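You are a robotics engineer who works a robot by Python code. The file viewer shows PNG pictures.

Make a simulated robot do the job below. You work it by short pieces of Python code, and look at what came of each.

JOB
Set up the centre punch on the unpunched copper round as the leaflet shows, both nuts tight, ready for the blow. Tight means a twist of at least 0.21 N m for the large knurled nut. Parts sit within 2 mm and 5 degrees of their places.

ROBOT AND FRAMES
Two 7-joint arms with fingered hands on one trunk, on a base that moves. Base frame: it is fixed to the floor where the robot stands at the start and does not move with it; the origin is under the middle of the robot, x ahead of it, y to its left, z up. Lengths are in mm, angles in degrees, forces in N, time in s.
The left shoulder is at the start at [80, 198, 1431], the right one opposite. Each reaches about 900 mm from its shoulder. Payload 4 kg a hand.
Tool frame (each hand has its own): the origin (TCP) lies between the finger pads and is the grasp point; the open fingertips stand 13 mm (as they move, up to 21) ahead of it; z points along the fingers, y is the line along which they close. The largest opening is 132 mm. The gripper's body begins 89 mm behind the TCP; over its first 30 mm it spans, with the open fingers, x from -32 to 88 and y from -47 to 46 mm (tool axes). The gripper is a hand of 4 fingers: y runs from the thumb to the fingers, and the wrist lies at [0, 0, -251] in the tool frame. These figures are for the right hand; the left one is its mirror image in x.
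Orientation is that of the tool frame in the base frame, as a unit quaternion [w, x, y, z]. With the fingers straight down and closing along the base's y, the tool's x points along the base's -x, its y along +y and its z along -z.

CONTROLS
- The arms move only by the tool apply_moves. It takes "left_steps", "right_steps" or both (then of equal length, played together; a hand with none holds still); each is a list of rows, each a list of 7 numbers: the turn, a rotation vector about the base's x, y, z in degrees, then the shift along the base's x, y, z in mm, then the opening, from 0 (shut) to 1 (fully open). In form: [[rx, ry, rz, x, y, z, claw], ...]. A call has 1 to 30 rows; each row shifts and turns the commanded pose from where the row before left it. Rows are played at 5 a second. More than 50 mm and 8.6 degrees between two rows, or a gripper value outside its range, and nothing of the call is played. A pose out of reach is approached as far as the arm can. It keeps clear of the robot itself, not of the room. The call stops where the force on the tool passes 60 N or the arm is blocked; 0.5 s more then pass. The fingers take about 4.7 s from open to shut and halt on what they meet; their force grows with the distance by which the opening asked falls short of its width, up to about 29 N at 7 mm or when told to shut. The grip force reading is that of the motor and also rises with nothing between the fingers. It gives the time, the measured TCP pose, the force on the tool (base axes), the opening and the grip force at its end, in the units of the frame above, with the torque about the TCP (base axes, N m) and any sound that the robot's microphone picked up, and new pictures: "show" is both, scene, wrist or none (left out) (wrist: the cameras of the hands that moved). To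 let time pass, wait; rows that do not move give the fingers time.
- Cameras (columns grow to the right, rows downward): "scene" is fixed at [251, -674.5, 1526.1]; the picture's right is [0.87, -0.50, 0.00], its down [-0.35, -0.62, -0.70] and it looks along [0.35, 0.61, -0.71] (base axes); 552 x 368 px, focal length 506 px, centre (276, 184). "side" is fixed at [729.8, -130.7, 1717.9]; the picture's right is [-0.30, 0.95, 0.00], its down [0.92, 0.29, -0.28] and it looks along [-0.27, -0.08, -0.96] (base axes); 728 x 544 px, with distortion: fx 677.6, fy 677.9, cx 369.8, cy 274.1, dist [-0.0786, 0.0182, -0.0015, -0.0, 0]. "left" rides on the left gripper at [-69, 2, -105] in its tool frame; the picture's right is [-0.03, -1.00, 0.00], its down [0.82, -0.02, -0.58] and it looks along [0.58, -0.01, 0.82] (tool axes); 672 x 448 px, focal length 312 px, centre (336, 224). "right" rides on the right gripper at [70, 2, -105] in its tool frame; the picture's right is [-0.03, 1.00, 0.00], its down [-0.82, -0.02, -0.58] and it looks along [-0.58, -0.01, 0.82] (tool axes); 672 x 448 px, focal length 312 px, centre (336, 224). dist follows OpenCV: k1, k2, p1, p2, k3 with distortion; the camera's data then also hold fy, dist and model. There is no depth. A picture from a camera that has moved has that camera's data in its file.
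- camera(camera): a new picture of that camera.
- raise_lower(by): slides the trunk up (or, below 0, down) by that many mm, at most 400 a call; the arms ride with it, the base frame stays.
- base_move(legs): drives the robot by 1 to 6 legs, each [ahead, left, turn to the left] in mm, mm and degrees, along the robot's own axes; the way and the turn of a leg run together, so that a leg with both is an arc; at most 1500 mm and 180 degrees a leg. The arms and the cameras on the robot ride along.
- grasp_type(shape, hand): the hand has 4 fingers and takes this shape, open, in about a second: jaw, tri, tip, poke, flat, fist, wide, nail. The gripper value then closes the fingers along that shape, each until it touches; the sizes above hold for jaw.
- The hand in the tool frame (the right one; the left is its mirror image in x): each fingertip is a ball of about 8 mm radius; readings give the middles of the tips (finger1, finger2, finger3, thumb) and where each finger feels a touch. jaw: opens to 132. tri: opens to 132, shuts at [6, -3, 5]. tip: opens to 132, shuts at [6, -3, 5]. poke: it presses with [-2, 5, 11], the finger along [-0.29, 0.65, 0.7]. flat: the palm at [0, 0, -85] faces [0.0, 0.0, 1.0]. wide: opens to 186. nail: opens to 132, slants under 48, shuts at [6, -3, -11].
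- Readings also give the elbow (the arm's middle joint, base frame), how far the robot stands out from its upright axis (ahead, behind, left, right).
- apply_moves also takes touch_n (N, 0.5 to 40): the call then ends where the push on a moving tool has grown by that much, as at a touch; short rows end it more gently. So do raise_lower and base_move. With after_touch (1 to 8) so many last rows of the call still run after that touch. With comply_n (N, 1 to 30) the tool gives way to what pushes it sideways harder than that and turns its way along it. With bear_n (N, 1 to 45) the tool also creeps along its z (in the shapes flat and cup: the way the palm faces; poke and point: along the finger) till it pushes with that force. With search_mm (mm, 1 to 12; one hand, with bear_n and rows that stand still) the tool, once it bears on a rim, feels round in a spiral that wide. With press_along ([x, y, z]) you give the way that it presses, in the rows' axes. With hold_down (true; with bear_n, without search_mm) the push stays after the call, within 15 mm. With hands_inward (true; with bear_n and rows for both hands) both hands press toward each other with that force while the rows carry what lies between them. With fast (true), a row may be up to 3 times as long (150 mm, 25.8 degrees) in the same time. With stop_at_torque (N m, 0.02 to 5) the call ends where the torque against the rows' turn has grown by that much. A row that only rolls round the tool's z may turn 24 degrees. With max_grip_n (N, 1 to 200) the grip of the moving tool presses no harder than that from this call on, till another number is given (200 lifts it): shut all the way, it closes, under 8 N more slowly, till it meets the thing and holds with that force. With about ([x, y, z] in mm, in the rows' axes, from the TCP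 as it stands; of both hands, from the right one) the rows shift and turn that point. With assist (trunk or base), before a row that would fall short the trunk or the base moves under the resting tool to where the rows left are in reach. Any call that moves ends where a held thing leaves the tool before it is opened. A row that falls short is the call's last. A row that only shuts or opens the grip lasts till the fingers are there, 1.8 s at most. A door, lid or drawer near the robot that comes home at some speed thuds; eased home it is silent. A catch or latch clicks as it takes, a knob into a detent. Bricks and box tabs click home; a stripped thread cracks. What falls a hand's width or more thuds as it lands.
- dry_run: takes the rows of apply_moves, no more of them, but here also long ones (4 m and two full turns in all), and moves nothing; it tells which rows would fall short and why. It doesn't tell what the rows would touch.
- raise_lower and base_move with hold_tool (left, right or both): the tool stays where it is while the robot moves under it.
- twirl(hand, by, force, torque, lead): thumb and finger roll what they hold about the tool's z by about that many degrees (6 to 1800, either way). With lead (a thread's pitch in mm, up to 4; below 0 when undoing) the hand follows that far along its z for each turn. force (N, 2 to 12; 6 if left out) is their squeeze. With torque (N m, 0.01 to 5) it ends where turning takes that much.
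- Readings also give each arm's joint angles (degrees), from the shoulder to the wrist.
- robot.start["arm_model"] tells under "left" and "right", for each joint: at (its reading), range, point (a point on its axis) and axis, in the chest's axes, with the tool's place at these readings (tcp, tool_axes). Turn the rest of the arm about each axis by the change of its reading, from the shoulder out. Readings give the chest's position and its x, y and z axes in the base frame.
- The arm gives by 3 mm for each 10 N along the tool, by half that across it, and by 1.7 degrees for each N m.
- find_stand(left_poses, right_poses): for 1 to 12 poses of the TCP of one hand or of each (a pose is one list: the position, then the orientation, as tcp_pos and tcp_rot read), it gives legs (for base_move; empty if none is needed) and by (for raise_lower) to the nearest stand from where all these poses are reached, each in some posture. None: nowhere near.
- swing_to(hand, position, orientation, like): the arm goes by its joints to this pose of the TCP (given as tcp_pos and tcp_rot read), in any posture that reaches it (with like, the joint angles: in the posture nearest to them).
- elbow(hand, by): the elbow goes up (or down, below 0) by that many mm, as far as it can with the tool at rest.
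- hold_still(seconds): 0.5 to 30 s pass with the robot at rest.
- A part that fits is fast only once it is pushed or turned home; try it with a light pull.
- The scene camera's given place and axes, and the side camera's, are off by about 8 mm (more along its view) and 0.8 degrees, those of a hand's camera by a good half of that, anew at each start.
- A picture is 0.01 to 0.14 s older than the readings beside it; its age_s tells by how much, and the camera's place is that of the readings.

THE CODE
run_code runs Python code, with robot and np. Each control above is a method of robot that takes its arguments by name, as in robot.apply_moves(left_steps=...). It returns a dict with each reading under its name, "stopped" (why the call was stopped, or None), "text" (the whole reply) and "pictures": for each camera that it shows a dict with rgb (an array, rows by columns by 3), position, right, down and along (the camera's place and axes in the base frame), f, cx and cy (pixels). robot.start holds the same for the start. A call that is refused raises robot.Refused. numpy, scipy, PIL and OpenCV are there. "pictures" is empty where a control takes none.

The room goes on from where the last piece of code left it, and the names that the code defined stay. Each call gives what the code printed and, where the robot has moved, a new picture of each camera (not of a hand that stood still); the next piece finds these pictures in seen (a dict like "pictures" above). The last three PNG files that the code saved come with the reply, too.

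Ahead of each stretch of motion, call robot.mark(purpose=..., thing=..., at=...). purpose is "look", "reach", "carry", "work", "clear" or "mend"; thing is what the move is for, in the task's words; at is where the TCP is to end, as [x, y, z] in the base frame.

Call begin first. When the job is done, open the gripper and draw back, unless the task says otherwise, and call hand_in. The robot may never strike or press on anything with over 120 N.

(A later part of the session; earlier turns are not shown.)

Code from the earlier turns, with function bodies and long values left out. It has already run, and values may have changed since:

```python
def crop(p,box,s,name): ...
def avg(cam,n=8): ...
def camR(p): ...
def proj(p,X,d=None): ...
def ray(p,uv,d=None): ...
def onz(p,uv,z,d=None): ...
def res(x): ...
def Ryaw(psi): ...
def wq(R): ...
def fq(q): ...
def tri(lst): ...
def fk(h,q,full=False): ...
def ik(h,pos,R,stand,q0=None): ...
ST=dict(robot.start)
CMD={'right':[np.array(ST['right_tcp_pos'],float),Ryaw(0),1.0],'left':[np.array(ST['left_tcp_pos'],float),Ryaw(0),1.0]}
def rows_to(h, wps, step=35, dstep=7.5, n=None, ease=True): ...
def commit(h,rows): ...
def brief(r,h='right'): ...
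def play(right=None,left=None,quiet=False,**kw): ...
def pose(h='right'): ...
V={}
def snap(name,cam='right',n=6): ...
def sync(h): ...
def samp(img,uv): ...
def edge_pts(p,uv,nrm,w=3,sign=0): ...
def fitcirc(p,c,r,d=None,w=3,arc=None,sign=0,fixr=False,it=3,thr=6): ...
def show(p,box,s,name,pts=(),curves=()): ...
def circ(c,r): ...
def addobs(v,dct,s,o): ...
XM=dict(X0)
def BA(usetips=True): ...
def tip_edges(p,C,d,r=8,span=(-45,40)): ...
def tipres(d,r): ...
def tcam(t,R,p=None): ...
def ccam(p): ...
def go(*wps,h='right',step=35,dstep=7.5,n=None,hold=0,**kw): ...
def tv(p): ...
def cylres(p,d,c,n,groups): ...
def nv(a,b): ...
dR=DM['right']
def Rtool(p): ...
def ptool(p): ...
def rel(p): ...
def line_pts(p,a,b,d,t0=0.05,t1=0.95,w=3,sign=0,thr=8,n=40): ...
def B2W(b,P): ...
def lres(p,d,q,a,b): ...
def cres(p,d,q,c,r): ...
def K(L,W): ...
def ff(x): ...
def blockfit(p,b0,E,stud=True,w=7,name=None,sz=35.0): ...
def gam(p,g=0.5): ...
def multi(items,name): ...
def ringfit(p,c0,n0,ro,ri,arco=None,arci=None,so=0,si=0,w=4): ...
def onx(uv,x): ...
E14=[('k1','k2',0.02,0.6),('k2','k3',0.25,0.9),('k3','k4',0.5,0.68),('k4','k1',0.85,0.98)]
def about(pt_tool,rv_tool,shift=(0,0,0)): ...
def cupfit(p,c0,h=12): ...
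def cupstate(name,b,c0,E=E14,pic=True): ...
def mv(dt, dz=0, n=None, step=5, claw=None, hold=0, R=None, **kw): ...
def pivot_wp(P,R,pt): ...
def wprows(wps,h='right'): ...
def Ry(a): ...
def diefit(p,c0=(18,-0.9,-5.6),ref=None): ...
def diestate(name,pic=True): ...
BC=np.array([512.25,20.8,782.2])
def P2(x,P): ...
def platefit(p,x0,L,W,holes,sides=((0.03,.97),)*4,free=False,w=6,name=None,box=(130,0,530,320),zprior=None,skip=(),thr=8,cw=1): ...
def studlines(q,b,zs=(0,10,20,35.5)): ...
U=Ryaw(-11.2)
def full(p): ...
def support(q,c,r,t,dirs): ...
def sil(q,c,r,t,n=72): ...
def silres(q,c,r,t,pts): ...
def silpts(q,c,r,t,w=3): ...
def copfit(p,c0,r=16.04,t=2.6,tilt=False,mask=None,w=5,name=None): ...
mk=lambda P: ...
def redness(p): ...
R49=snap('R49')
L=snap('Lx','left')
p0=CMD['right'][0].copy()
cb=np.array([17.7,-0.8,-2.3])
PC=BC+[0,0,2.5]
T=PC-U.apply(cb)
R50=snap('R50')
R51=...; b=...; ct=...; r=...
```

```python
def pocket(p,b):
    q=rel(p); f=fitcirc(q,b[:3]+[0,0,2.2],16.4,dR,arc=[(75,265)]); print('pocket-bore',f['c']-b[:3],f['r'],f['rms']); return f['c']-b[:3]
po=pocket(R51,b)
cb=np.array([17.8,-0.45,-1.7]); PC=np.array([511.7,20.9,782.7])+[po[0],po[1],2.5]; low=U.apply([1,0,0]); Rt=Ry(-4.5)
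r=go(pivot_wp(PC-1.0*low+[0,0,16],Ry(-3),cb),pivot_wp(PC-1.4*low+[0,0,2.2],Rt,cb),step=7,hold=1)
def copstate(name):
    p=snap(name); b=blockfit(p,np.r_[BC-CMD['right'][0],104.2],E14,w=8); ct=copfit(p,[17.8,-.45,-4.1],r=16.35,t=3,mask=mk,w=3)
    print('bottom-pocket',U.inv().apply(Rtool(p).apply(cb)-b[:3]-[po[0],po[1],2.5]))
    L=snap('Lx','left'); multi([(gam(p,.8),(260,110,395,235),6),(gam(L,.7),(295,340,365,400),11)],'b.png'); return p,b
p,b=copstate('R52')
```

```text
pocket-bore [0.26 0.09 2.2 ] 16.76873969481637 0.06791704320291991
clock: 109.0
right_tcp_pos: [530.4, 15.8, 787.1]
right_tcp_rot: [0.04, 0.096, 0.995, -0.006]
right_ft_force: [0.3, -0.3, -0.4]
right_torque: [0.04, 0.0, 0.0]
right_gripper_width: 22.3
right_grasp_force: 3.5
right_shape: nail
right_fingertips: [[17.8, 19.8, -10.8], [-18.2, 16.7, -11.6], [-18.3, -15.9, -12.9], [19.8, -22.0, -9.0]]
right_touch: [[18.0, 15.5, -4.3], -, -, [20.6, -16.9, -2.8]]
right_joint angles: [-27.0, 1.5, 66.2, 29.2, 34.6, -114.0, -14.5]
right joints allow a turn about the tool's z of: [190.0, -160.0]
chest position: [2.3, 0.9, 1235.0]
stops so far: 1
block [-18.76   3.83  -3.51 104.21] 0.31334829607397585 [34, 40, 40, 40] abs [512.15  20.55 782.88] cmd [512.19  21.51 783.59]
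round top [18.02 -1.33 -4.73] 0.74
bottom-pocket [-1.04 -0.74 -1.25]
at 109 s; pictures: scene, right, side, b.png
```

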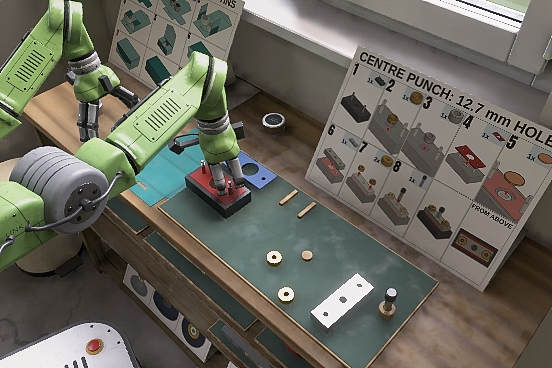

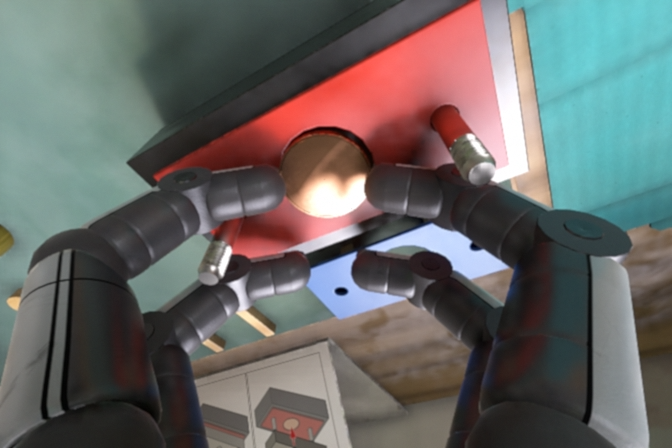

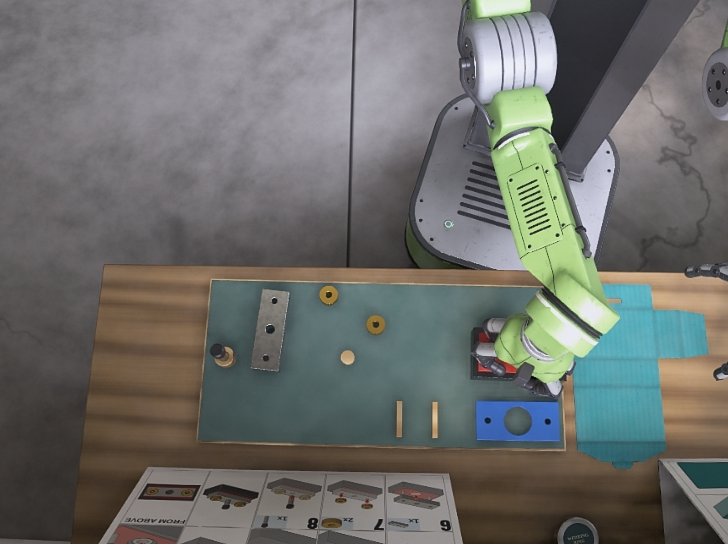

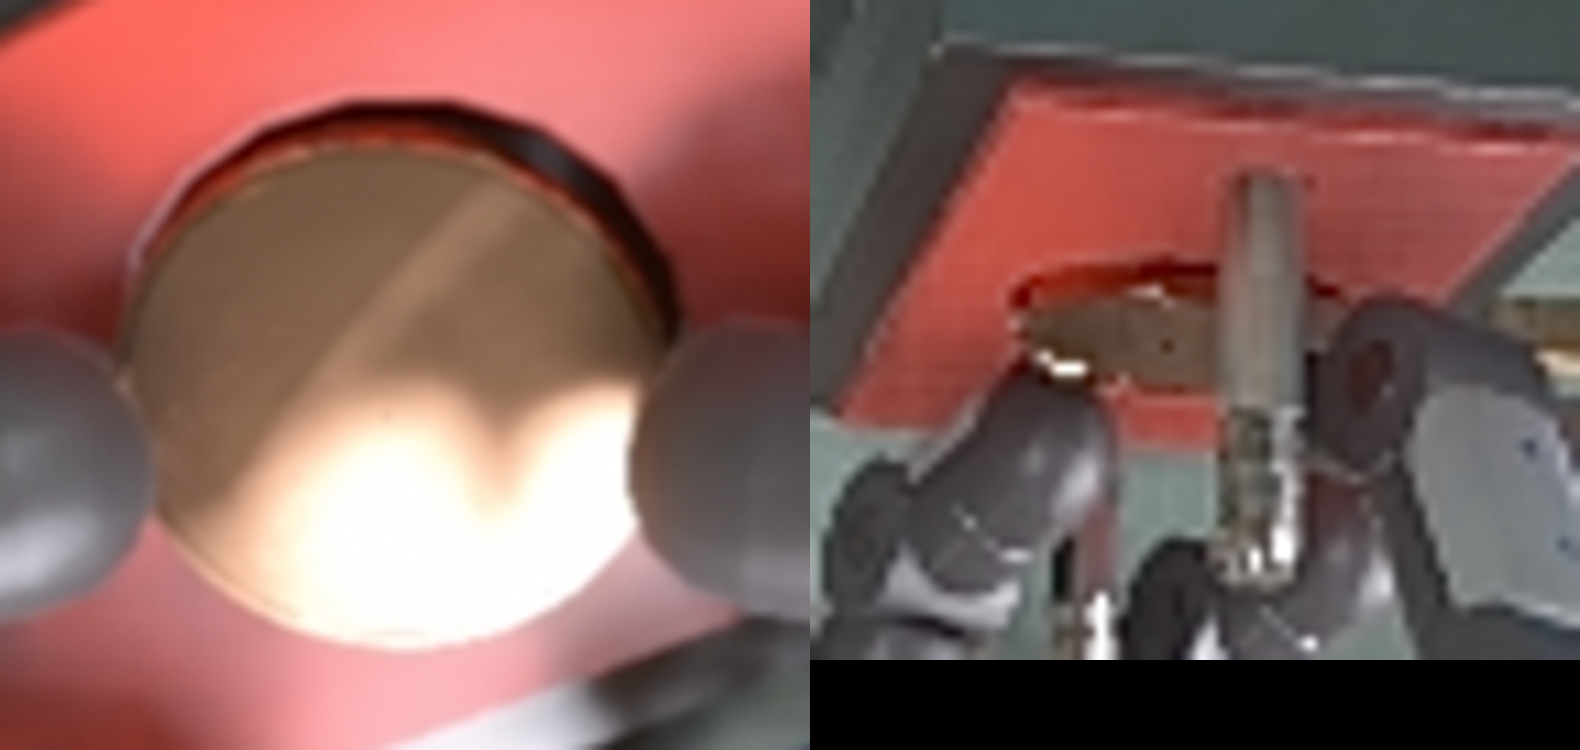

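```python
p0=CMD['right'][0].copy()
r=play(right=wprows([(p0+U.apply([a,c,0])+[0,0,z],None,None) for a,c,z in[(0,0.6,-0.6),(0.3,0.8,-1.3),(0.9,0.8,-1.5),(1.5,0.8,-1.7)]]))
p,b=copstate('R53')
```

```text
clock: 110.3
right_tcp_pos: [529.1, 17.9, 785.2]
right_tcp_rot: [0.04, 0.097, 0.994, -0.006]
right_ft_force: [0.6, 0.1, 0.0]
right_torque: [0.02, 0.01, 0.0]
right_gripper_width: 22.4
right_grasp_force: 3.3
right_shape: nail
right_fingertips: [[17.8, 19.8, -10.8], [-18.2, 16.7, -11.6], [-18.3, -15.9, -12.9], [19.8, -22.0, -9.0]]
right_touch: [[18.8, 15.4, -3.2], -, -, [20.0, -17.1, -2.4]]
right_joint angles: [-27.2, 1.1, 66.3, 29.3, 34.5, -113.8, -14.4]
right joints allow a turn about the tool's z of: [190.0, -160.0]
chest position: [2.3, 0.8, 1235.0]
stops so far: 1
block [-17.36   3.06  -2.06 104.11] 0.2805613816393782 [34, 40, 39, 40] abs [512.05  20.36 783.03] cmd [512.28  21.82 783.34]
round top [17.3  -0.65 -3.55] 0.3
bottom-pocket [ 0.49 -0.22  0.2 ]
at 110 s; pictures: scene, side, b.png
```

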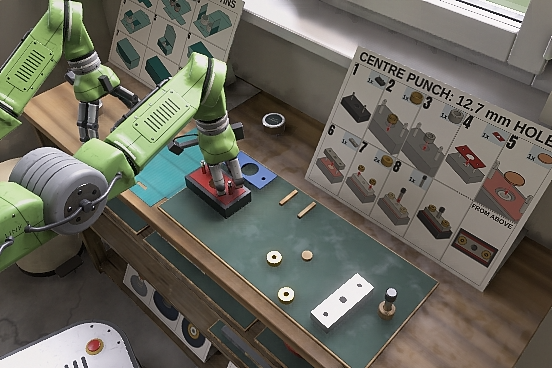

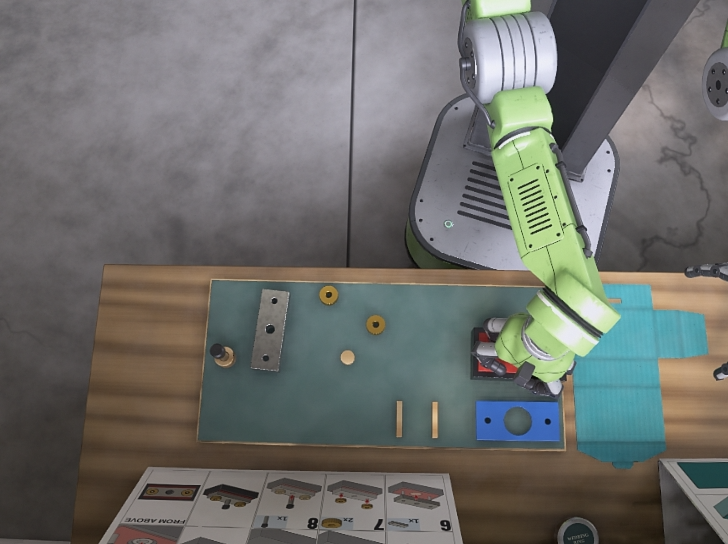

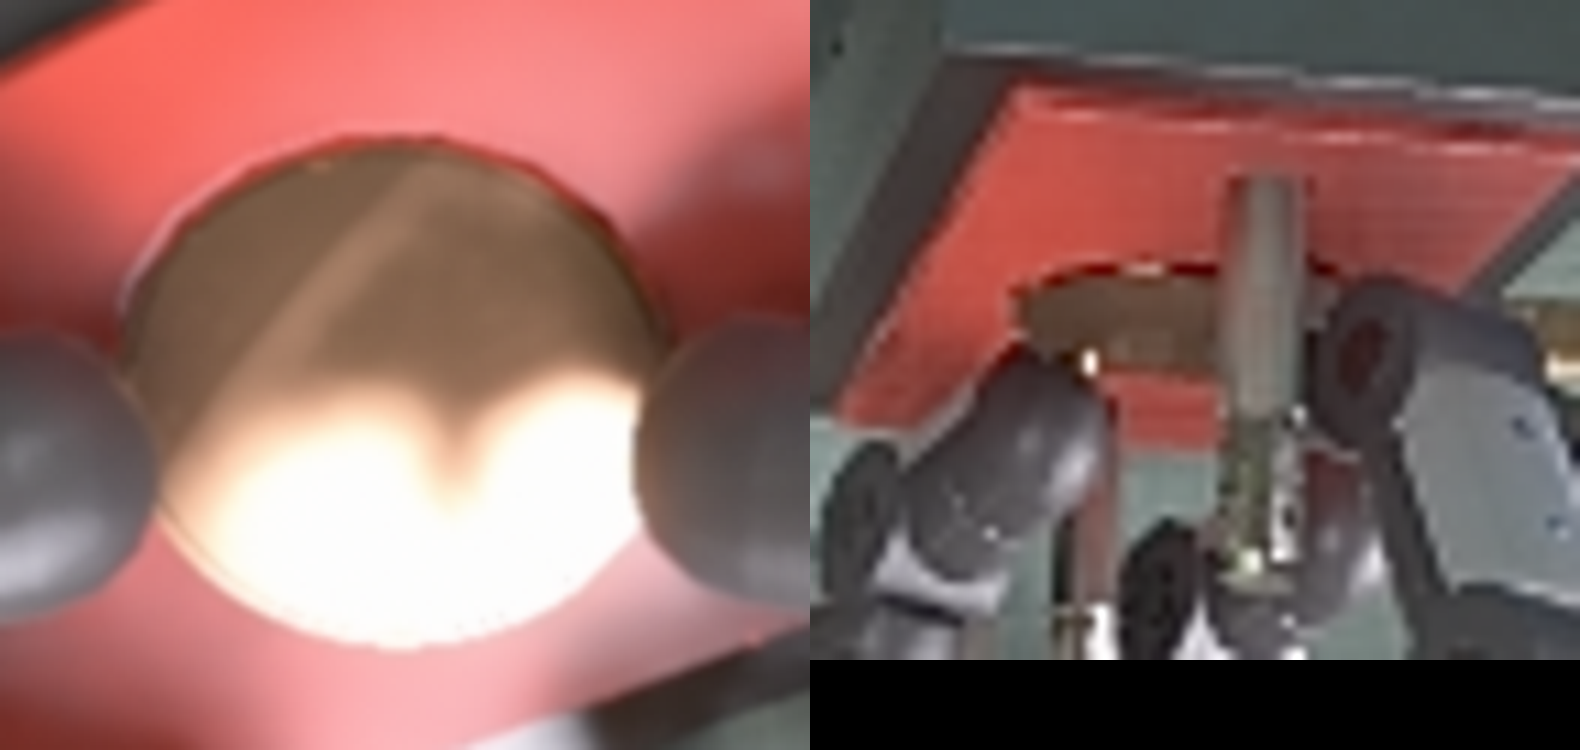

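```python
robot.mark(purpose='clear',thing='unpunched copper round',at=(CMD['right'][0]+[0,0,45]).tolist())
r=play(right=[[0,0,0,0,0,0,0.23],[0,0,0,0,0,0,0.29]],quiet=True)
R54=snap('R54'); L=snap('Lx','left'); multi([(gam(R54,.8),(260,110,395,235),6),(gam(L,.7),(295,340,365,400),11)],'b.png')
b=blockfit(R54,b,E14,w=8); q=rel(R54)
show(gam(R54,.9),(265,115,390,225),11,'a.png',[],[proj(q,circ(b[:3]+[po[0],po[1],z],16.2),dR) for z in(3,5.5)])
```

```text
block [-17.3    2.78  -1.96 104.22] 0.2910689068346646 [32, 40, 40, 38] abs [512.12  20.22 783.28] cmd [512.34  21.54 783.44]
at 112 s; pictures: scene, right, side, b.png, a.png
```

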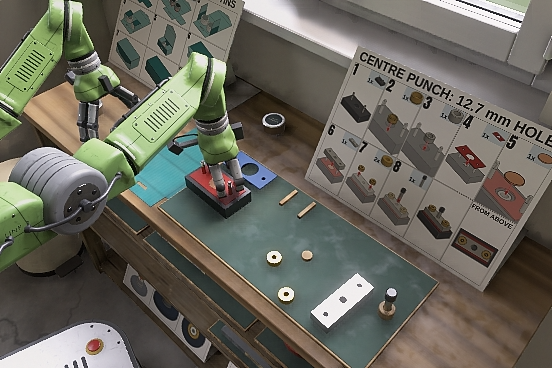

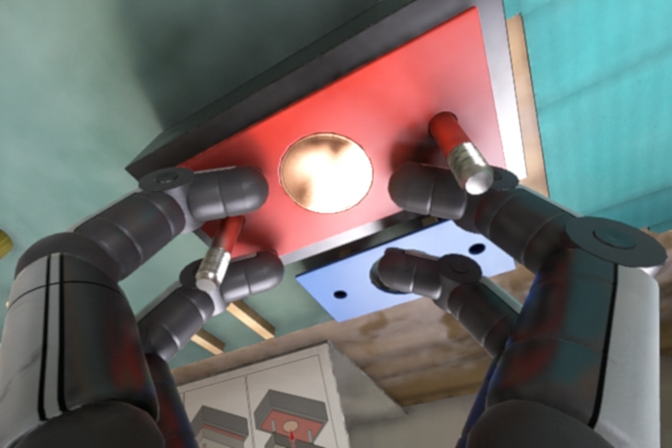

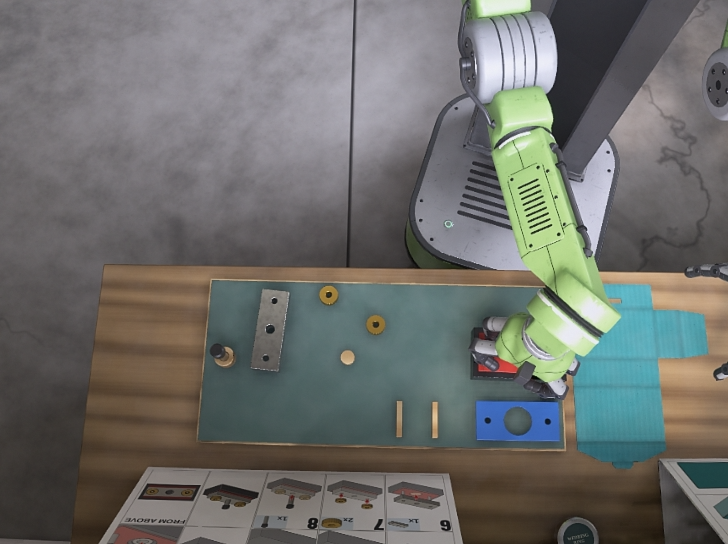

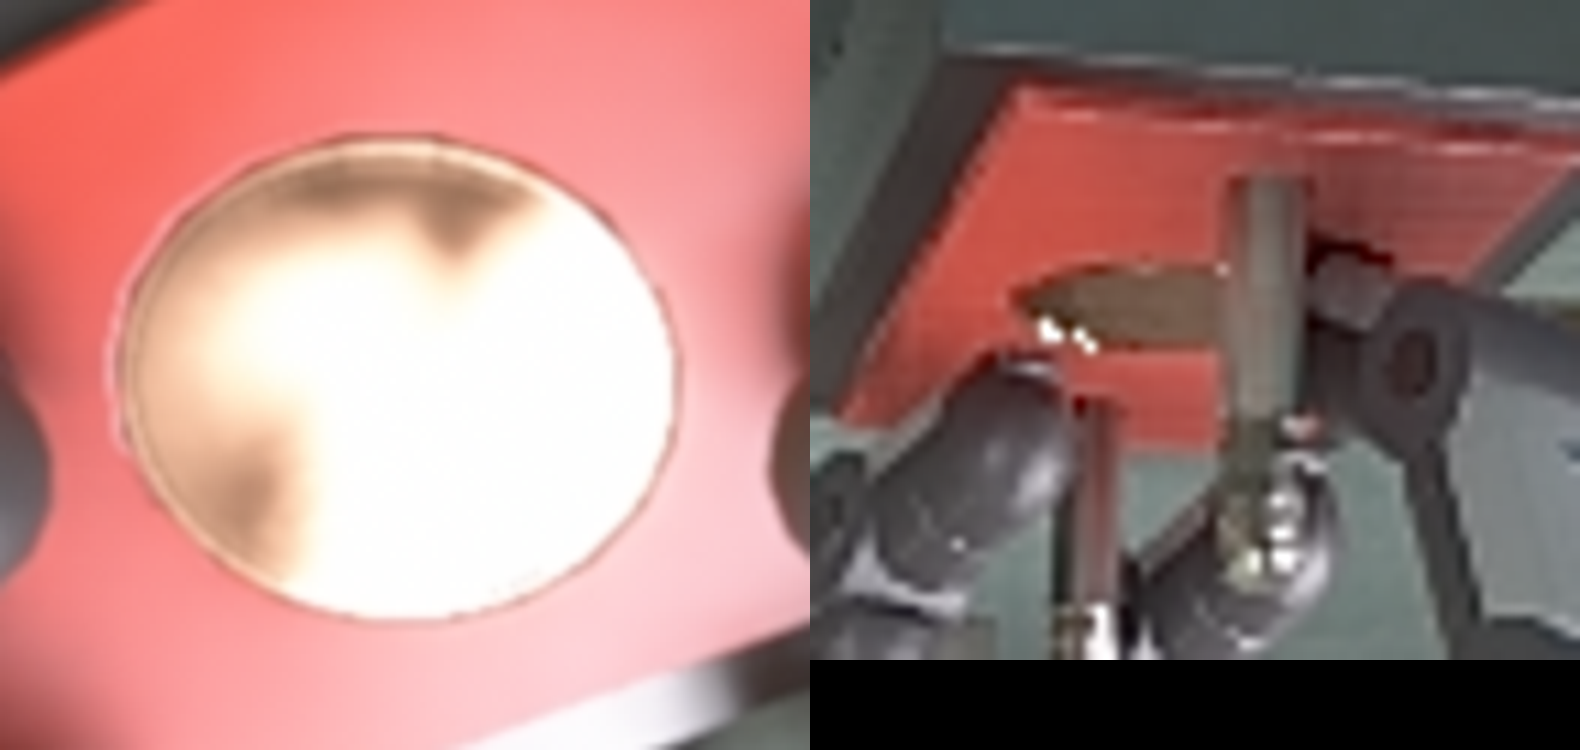

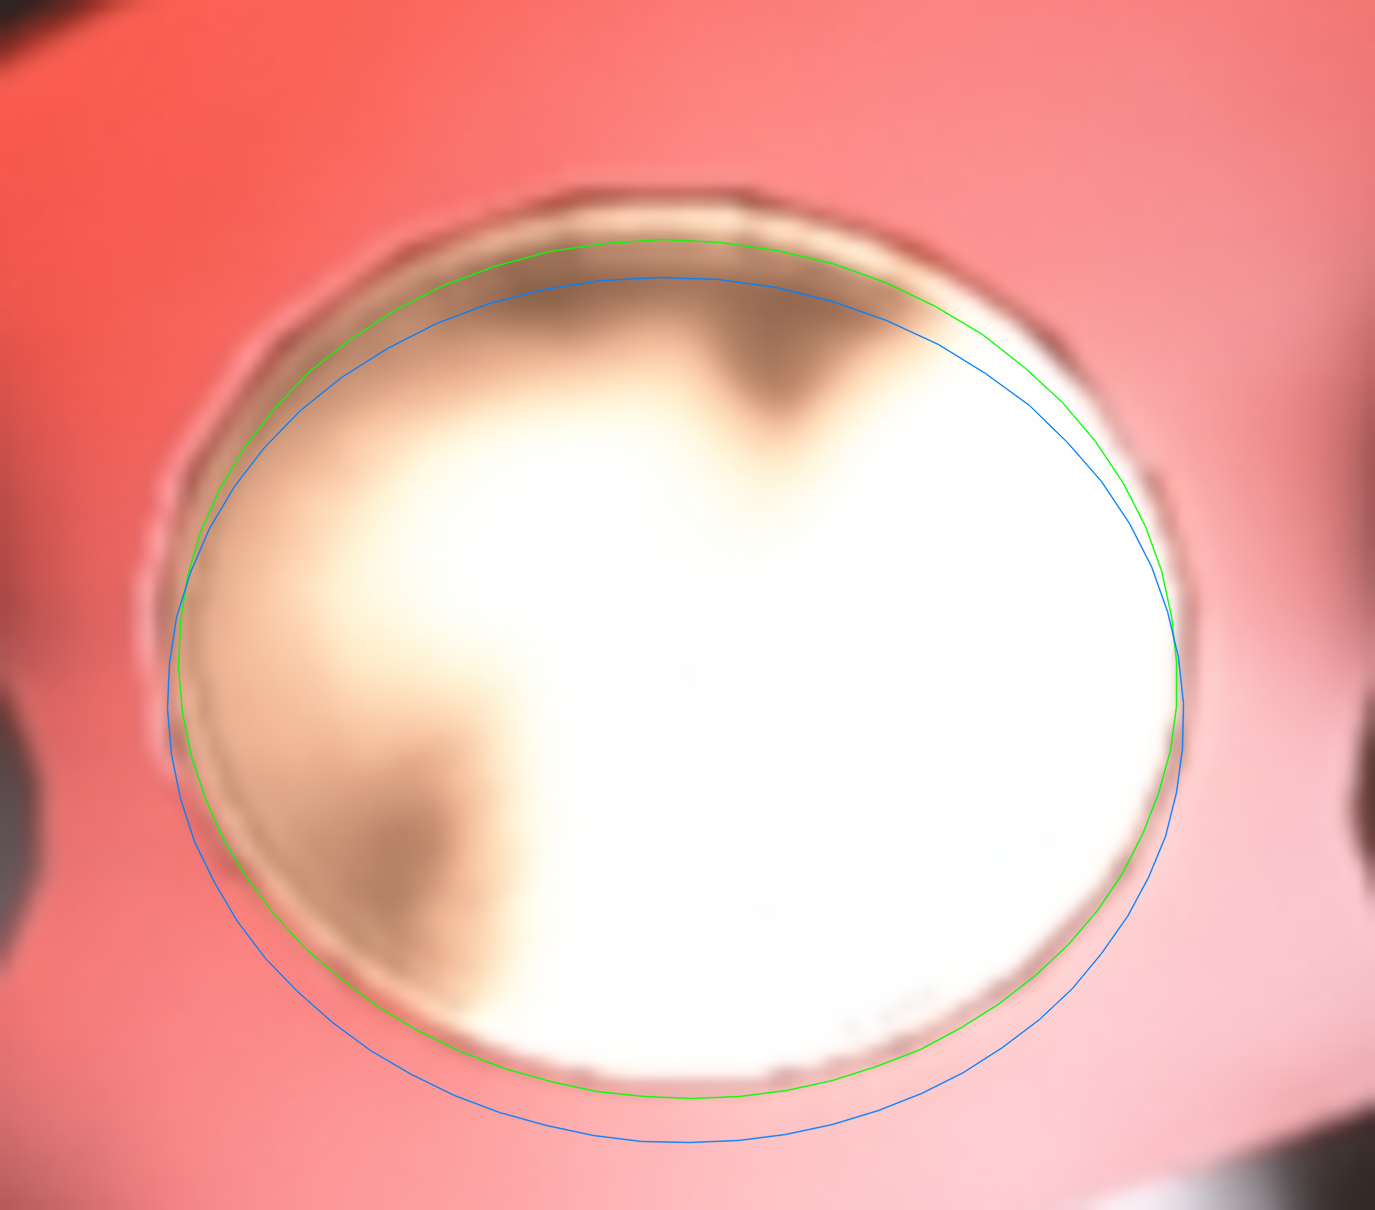

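```python
r=go(pivot_wp(PC+[0,0,24],Ry(-1),cb),(PC+[0,0,52]-U.apply(cb),U,0.4),step=16,quiet=True)
R55=snap('R55'); L=snap('Lx','left'); multi([(gam(R55,.9),(280,85,380,170),8),(gam(L,.7),(295,340,365,400),11)],'b.png')
bc=(XM['b1']+XM['b3'])/2; u=XM['b3']-XM['b1']; aG=np.degrees(np.arctan2(u[1],u[0])); print(bc,XM['b2'],aG)
RG=Ryaw(aG); T=np.r_[bc[:2]+[0.2,0.8],768.5]
robot.mark(purpose='reach',thing='steel guide bar',at=T.tolist())
r=robot.grasp_type(shape='jaw',hand='right'); CMD['right'][2]=0.41
p0=CMD['right'][0].copy()
r=go((p0+0.4*(T-p0)*[1,1,0]+[0,0,4],Ryaw(-2),None),(T+[-6,35,58],Ryaw(aG-1),None),(T+[0,0,26],RG,None),step=28,hold=1,max_grip_n=200)
R56=snap('R56'); GH=[(1,4.3),(0,6.6),(-1,4.3)]
xg=platefit(R56,[0,0,23.7,0,0,0],58,20,GH,free=True,name='a.png',sides=((.05,.95),)*4)
```

```text
[ 581.87 -326.52  770.82] [ 582.23 -326.49  770.04] 11.557350049414318
clock: 118.5
right_tcp_pos: [581.6, -325.4, 794.0]
right_tcp_rot: [0.0, -0.101, 0.995, -0.002]
right_ft_force: [-0.2, 0.0, -0.2]
right_torque: [-0.04, -0.01, 0.01]
right_gripper_width: 53.8
right_grasp_force: 0.0
right_shape: jaw
right_fingertips: [[18.2, 34.8, 5.4], [-18.0, 35.0, 4.8], [-18.7, -34.5, 5.4], [19.0, -34.8, 5.3]]
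right_joint angles: [14.3, 13.8, 52.6, 32.4, 42.1, -122.5, -73.7]
right joints allow a turn about the tool's z of: [250.0, -100.0]
chest position: [2.2, -0.4, 1232.2]
stops so far: 1
part [-1.05  0.53 24.35 -0.72 -0.5   0.   58.21 19.89 42.    4.47  6.64  4.36] 0.12
at 119 s; pictures: scene, right, side, b.png, a.png
```

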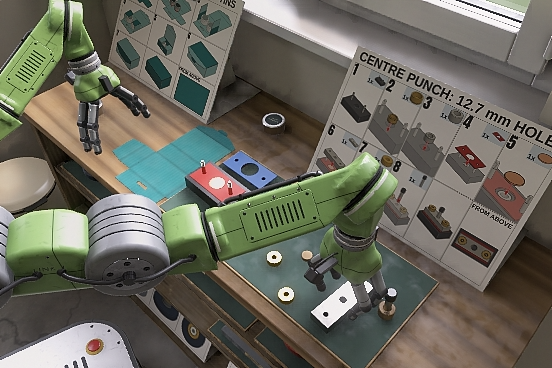

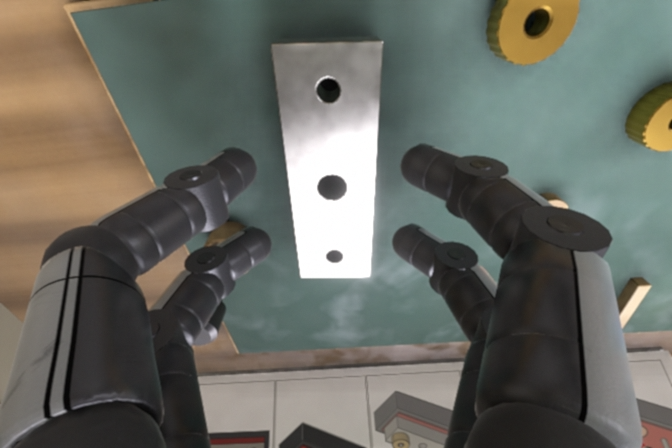

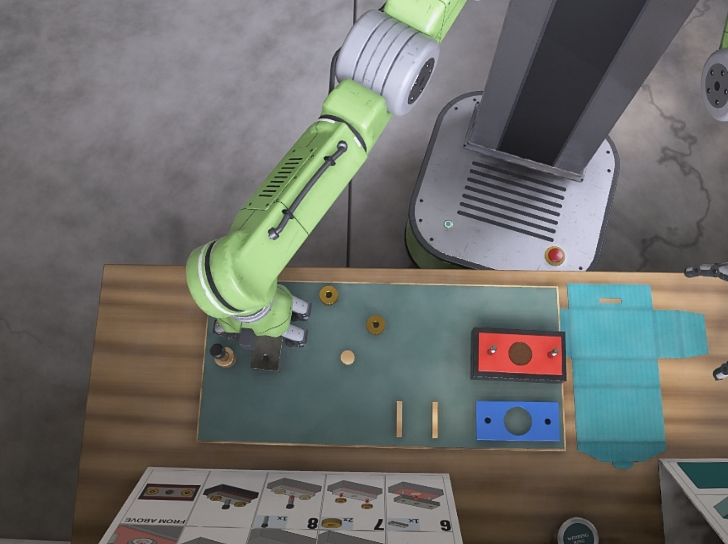

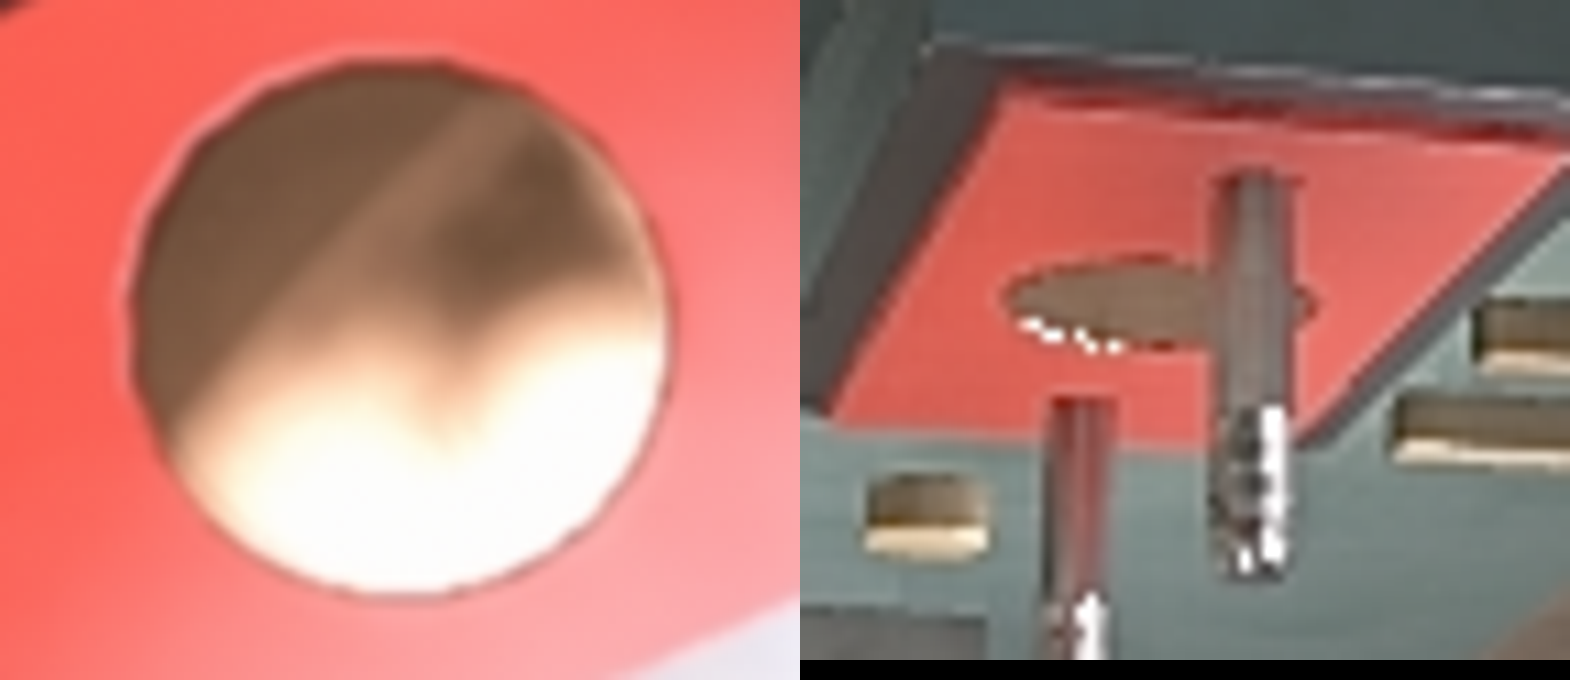

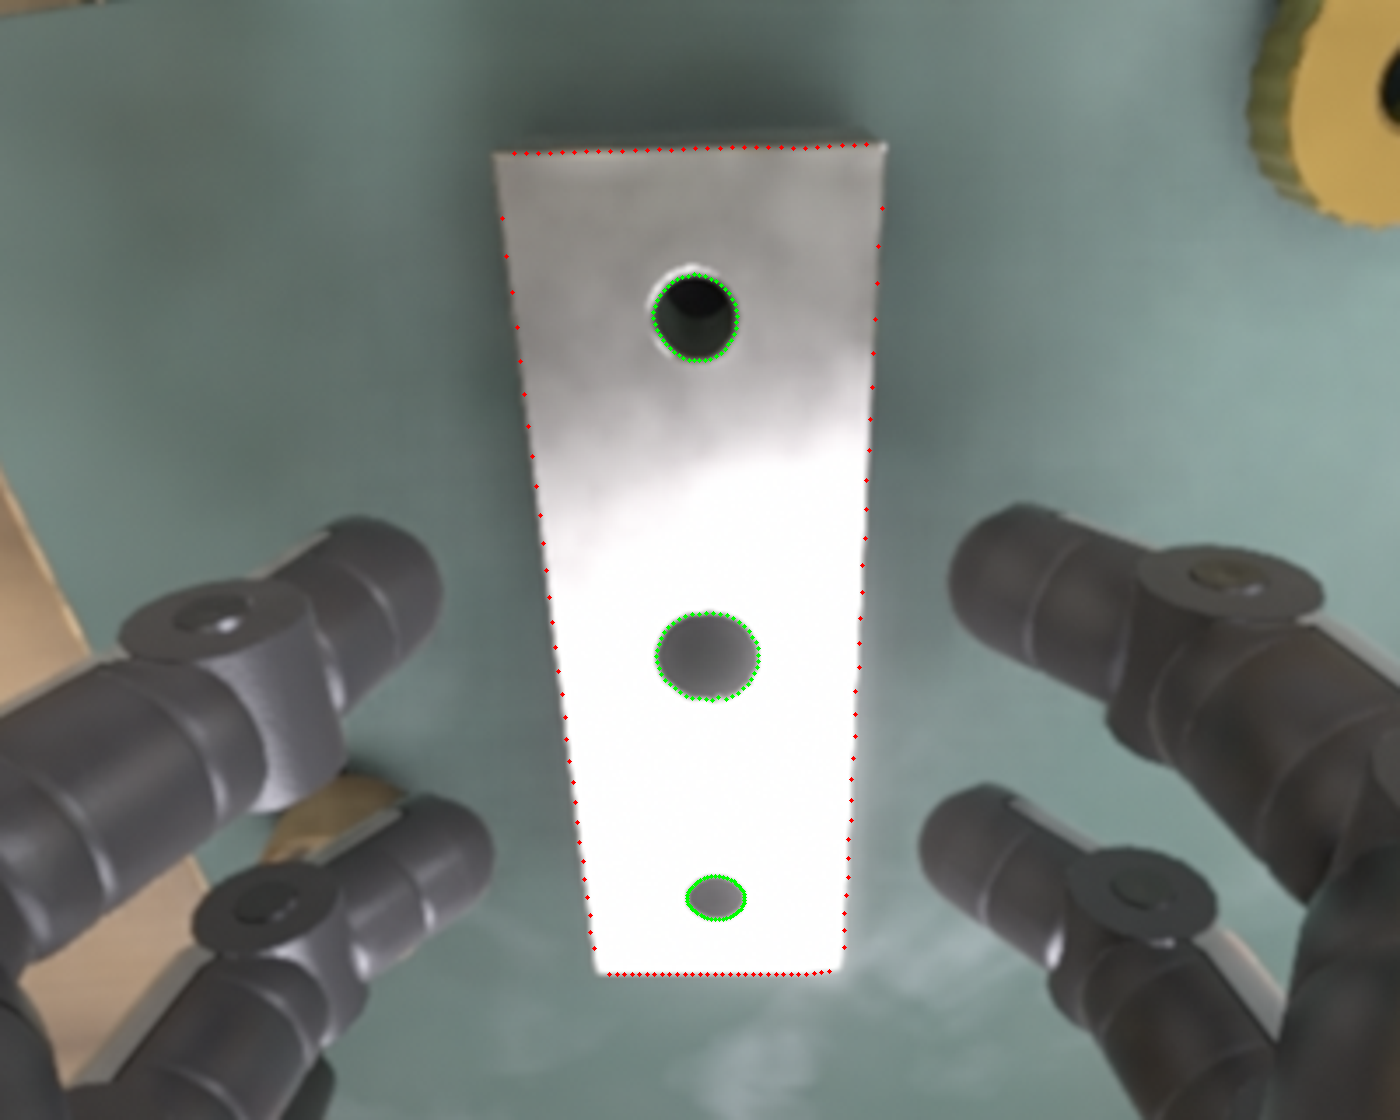

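```python
d,r=mv([-0.6,0.5],-26,step=8,claw=0.36,quiet=True)
r=play(right=[[0,0,0,0,0,0,0.22]]*4,max_grip_n=22)
SG=((.05,.95),(.03,.22,.45,.52,.8,.97),(.05,.95),(.03,.2,.48,.55,.78,.97)); GH=[(1,4.45),(0,6.65),(-1,4.4)]
R57=snap('R57'); xg=platefit(R57,[0,0,-1.8,-.5,0,0],58.2,19.9,GH,name='a.png',sides=SG)
```

```text
clock: 121.6
right_tcp_pos: [582.5, -324.6, 767.6]
right_tcp_rot: [-0.001, -0.101, 0.995, -0.002]
right_ft_force: [0.6, -1.0, -0.1]
right_mean force: [0.12, -0.66, 0.06]
right_torque: [0.01, 0.02, 0.04]
right_gripper_width: 35.5
right_grasp_force: 21.9
right_shape: jaw
right_fingertips: [[18.5, 24.4, 5.1], [-17.5, 23.7, 5.2], [-17.5, -24.6, 4.4], [18.0, -25.2, 4.5]]
right_touch: [[17.7, 18.7, 5.4], [-17.7, 18.5, 5.3], [-17.2, -21.1, 4.6], [17.8, -21.4, 5.3]]
right_joint angles: [14.2, 14.7, 48.5, 32.6, 39.4, -117.8, -76.3]
right joints allow a turn about the tool's z of: [250.0, -100.0]
chest position: [2.4, -0.6, 1232.2]
stops so far: 1
part [-0.2  -0.65 -1.65 -0.65 -0.4  -0.03 58.2  19.9  42.01  4.56  6.72  4.45] 0.15
at 122 s; pictures: scene, right, side, a.png
```

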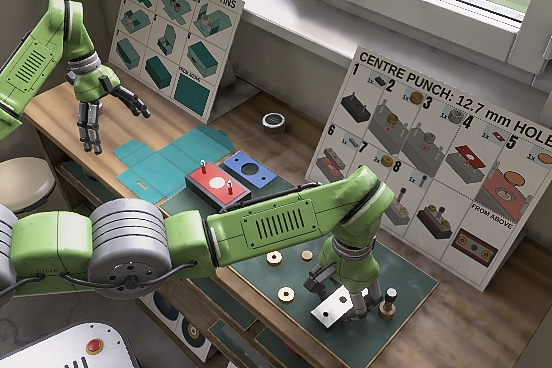

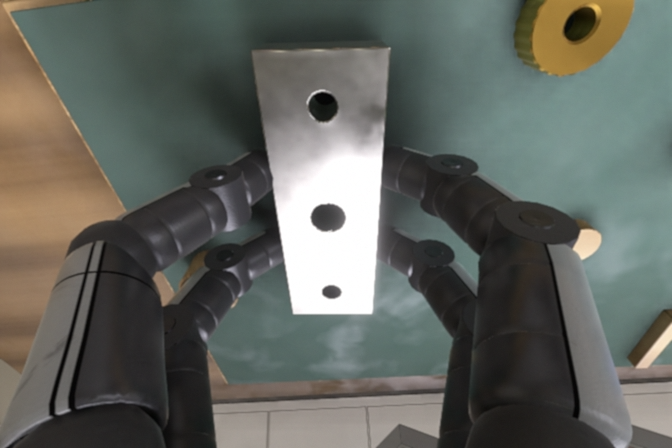

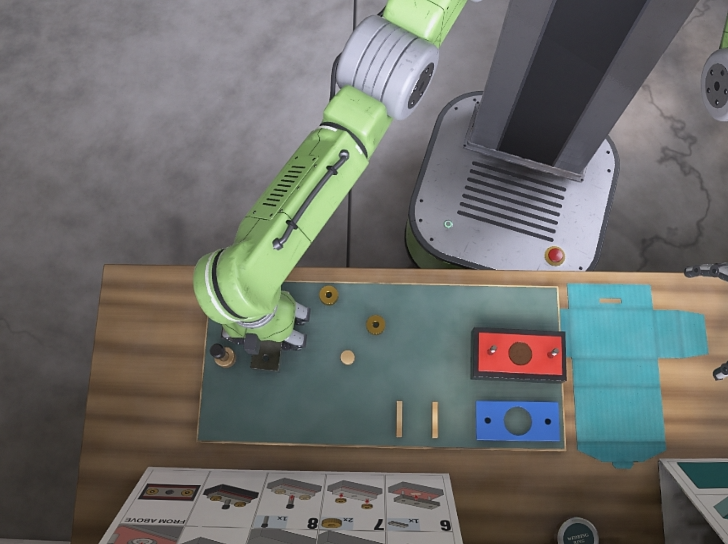

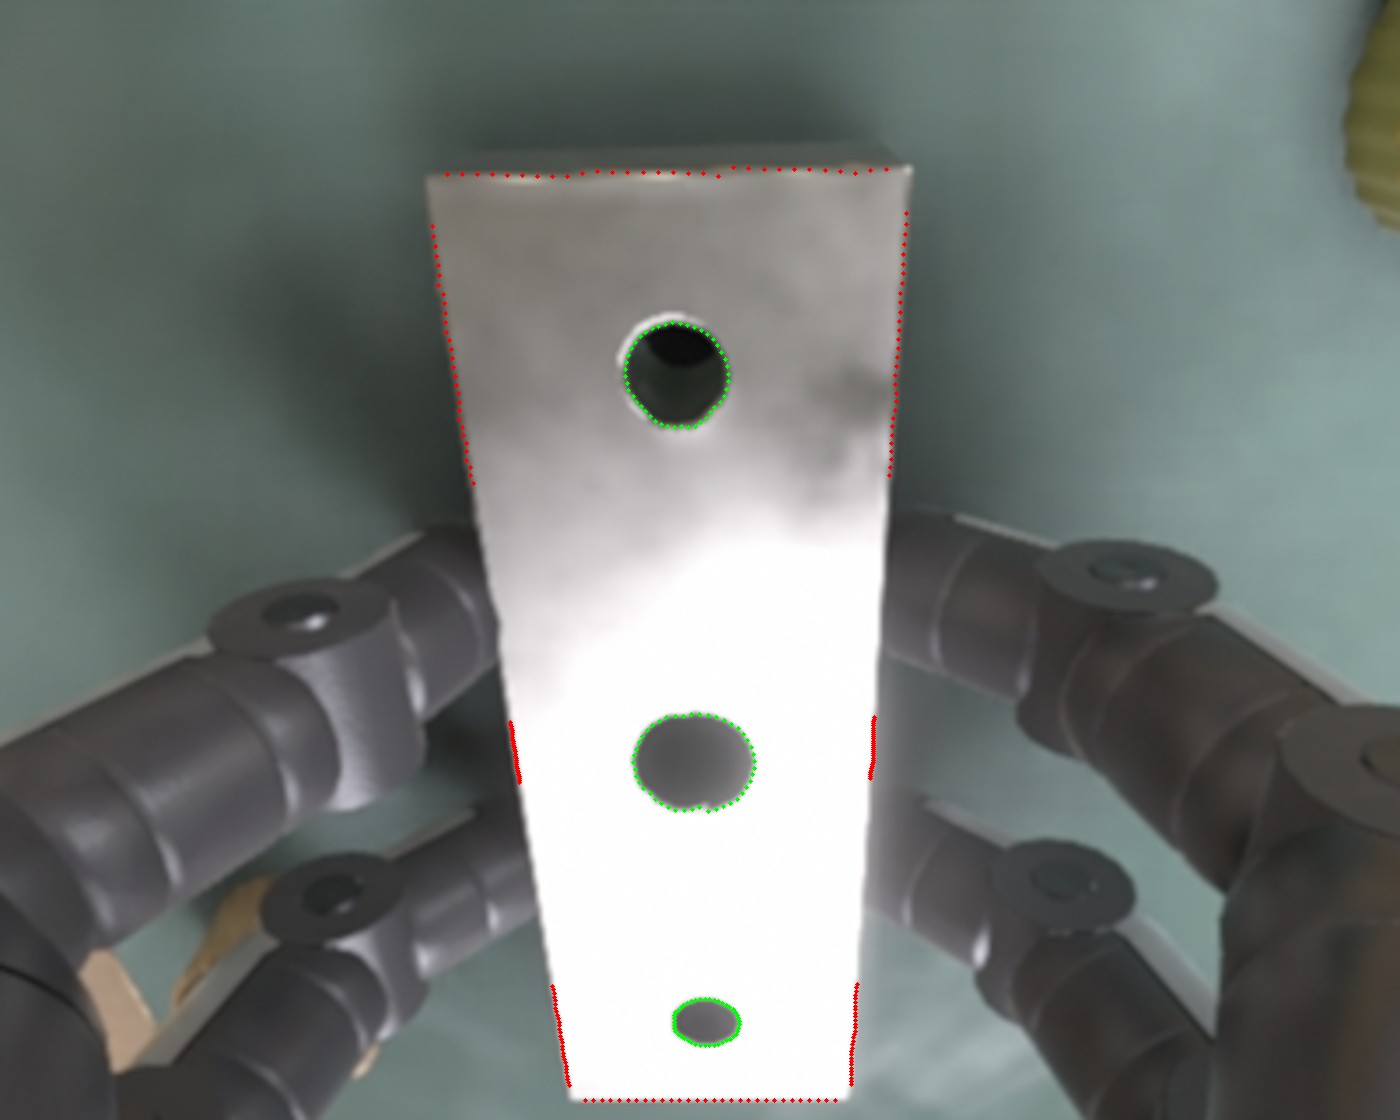

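```python
RB=Ryaw(-75.6); p0=CMD['right'][0].copy(); BC2=np.array([511.5,20.7,782.6]); T=BC2-RB.apply([-0.2,-0.65,0]); T[2]=844
robot.mark(purpose='carry',thing='steel guide bar',at=[T[0],T[1],803.5])
r=play(right=[[0,0,0,0,0,dz,0.22] for dz in(4,8,12)])
r=go((p0+[-6,22,55],Ryaw(aG-2),None),(p0+[-22,110,80],Ryaw(-14),None),(T+[7,-35,6],Ryaw(-73),None),(T,RB,None),step=24,dstep=6.5,hold=3)
R58=snap('R58'); xg=platefit(R58,xg[:6],58.2,19.9,GH,sides=SG)
q=rel(R58); b0=np.r_[BC2-CMD['right'][0],104.75]
show(gam(R58,.7),(170,0,490,330),4,'a.png',[],[proj(q,B2W(b0,list(K(65,35).values())),dR),proj(q,B2W(b0,np.array(list(K(58,27).values()))+[0,0,2.7]),dR)])
L=snap('Lx','left'); crop(gam(L,.7),(280,335,400,415),11,'b.png')
```

```text
clock: 122.7
right_tcp_pos: [581.0, -325.9, 791.4]
right_tcp_rot: [-0.001, -0.101, 0.995, -0.002]
right_ft_force: [0.4, 0.7, -7.2]
right_torque: [0.02, 0.01, 0.0]
right_gripper_width: 35.5
right_grasp_force: 22.2
right_shape: jaw
right_fingertips: [[18.5, 24.4, 5.1], [-17.5, 23.7, 5.2], [-17.5, -24.6, 4.4], [18.0, -25.2, 4.5]]
right_touch: [[17.8, 18.4, 5.5], [-17.9, 19.2, 5.0], [-18.0, -21.3, 4.9], [17.8, -21.0, 5.9]]
right_joint angles: [14.2, 13.8, 52.6, 32.2, 41.8, -122.0, -73.9]
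right joints allow a turn about the tool's z of: [250.0, -100.0]
chest position: [2.7, -0.5, 1232.7]
stops so far: 1
clock: 127.7
right_tcp_pos: [511.4, 20.4, 844.5]
right_tcp_rot: [-0.002, 0.611, 0.792, -0.004]
right_ft_force: [-0.8, 0.2, -5.7]
right_mean force: [-0.23, 0.15, -6.67]
right_torque: [0.02, -0.02, -0.01]
right_gripper_width: 35.4
right_grasp_force: 22.2
right_shape: jaw
right_fingertips: [[18.5, 24.4, 5.1], [-17.5, 23.7, 5.2], [-17.5, -24.6, 4.4], [18.0, -25.2, 4.5]]
right_touch: [[18.4, 19.8, 4.9], [-18.3, 19.4, 5.4], [-18.2, -20.5, 4.7], [18.0, -20.9, 4.8]]
right_joint angles: [-26.9, 1.9, 84.8, 11.2, 41.9, -121.7, 54.1]
right joints allow a turn about the tool's z of: [120.0, -250.0]
chest position: [3.1, 0.4, 1231.8]
stops so far: 1
part [-0.3  -0.62 -1.64 -0.26  0.44  0.15 58.2  19.9  42.    4.85  7.07  4.18] 0.32
at 128 s; pictures: scene, right, side, a.png, b.png
```

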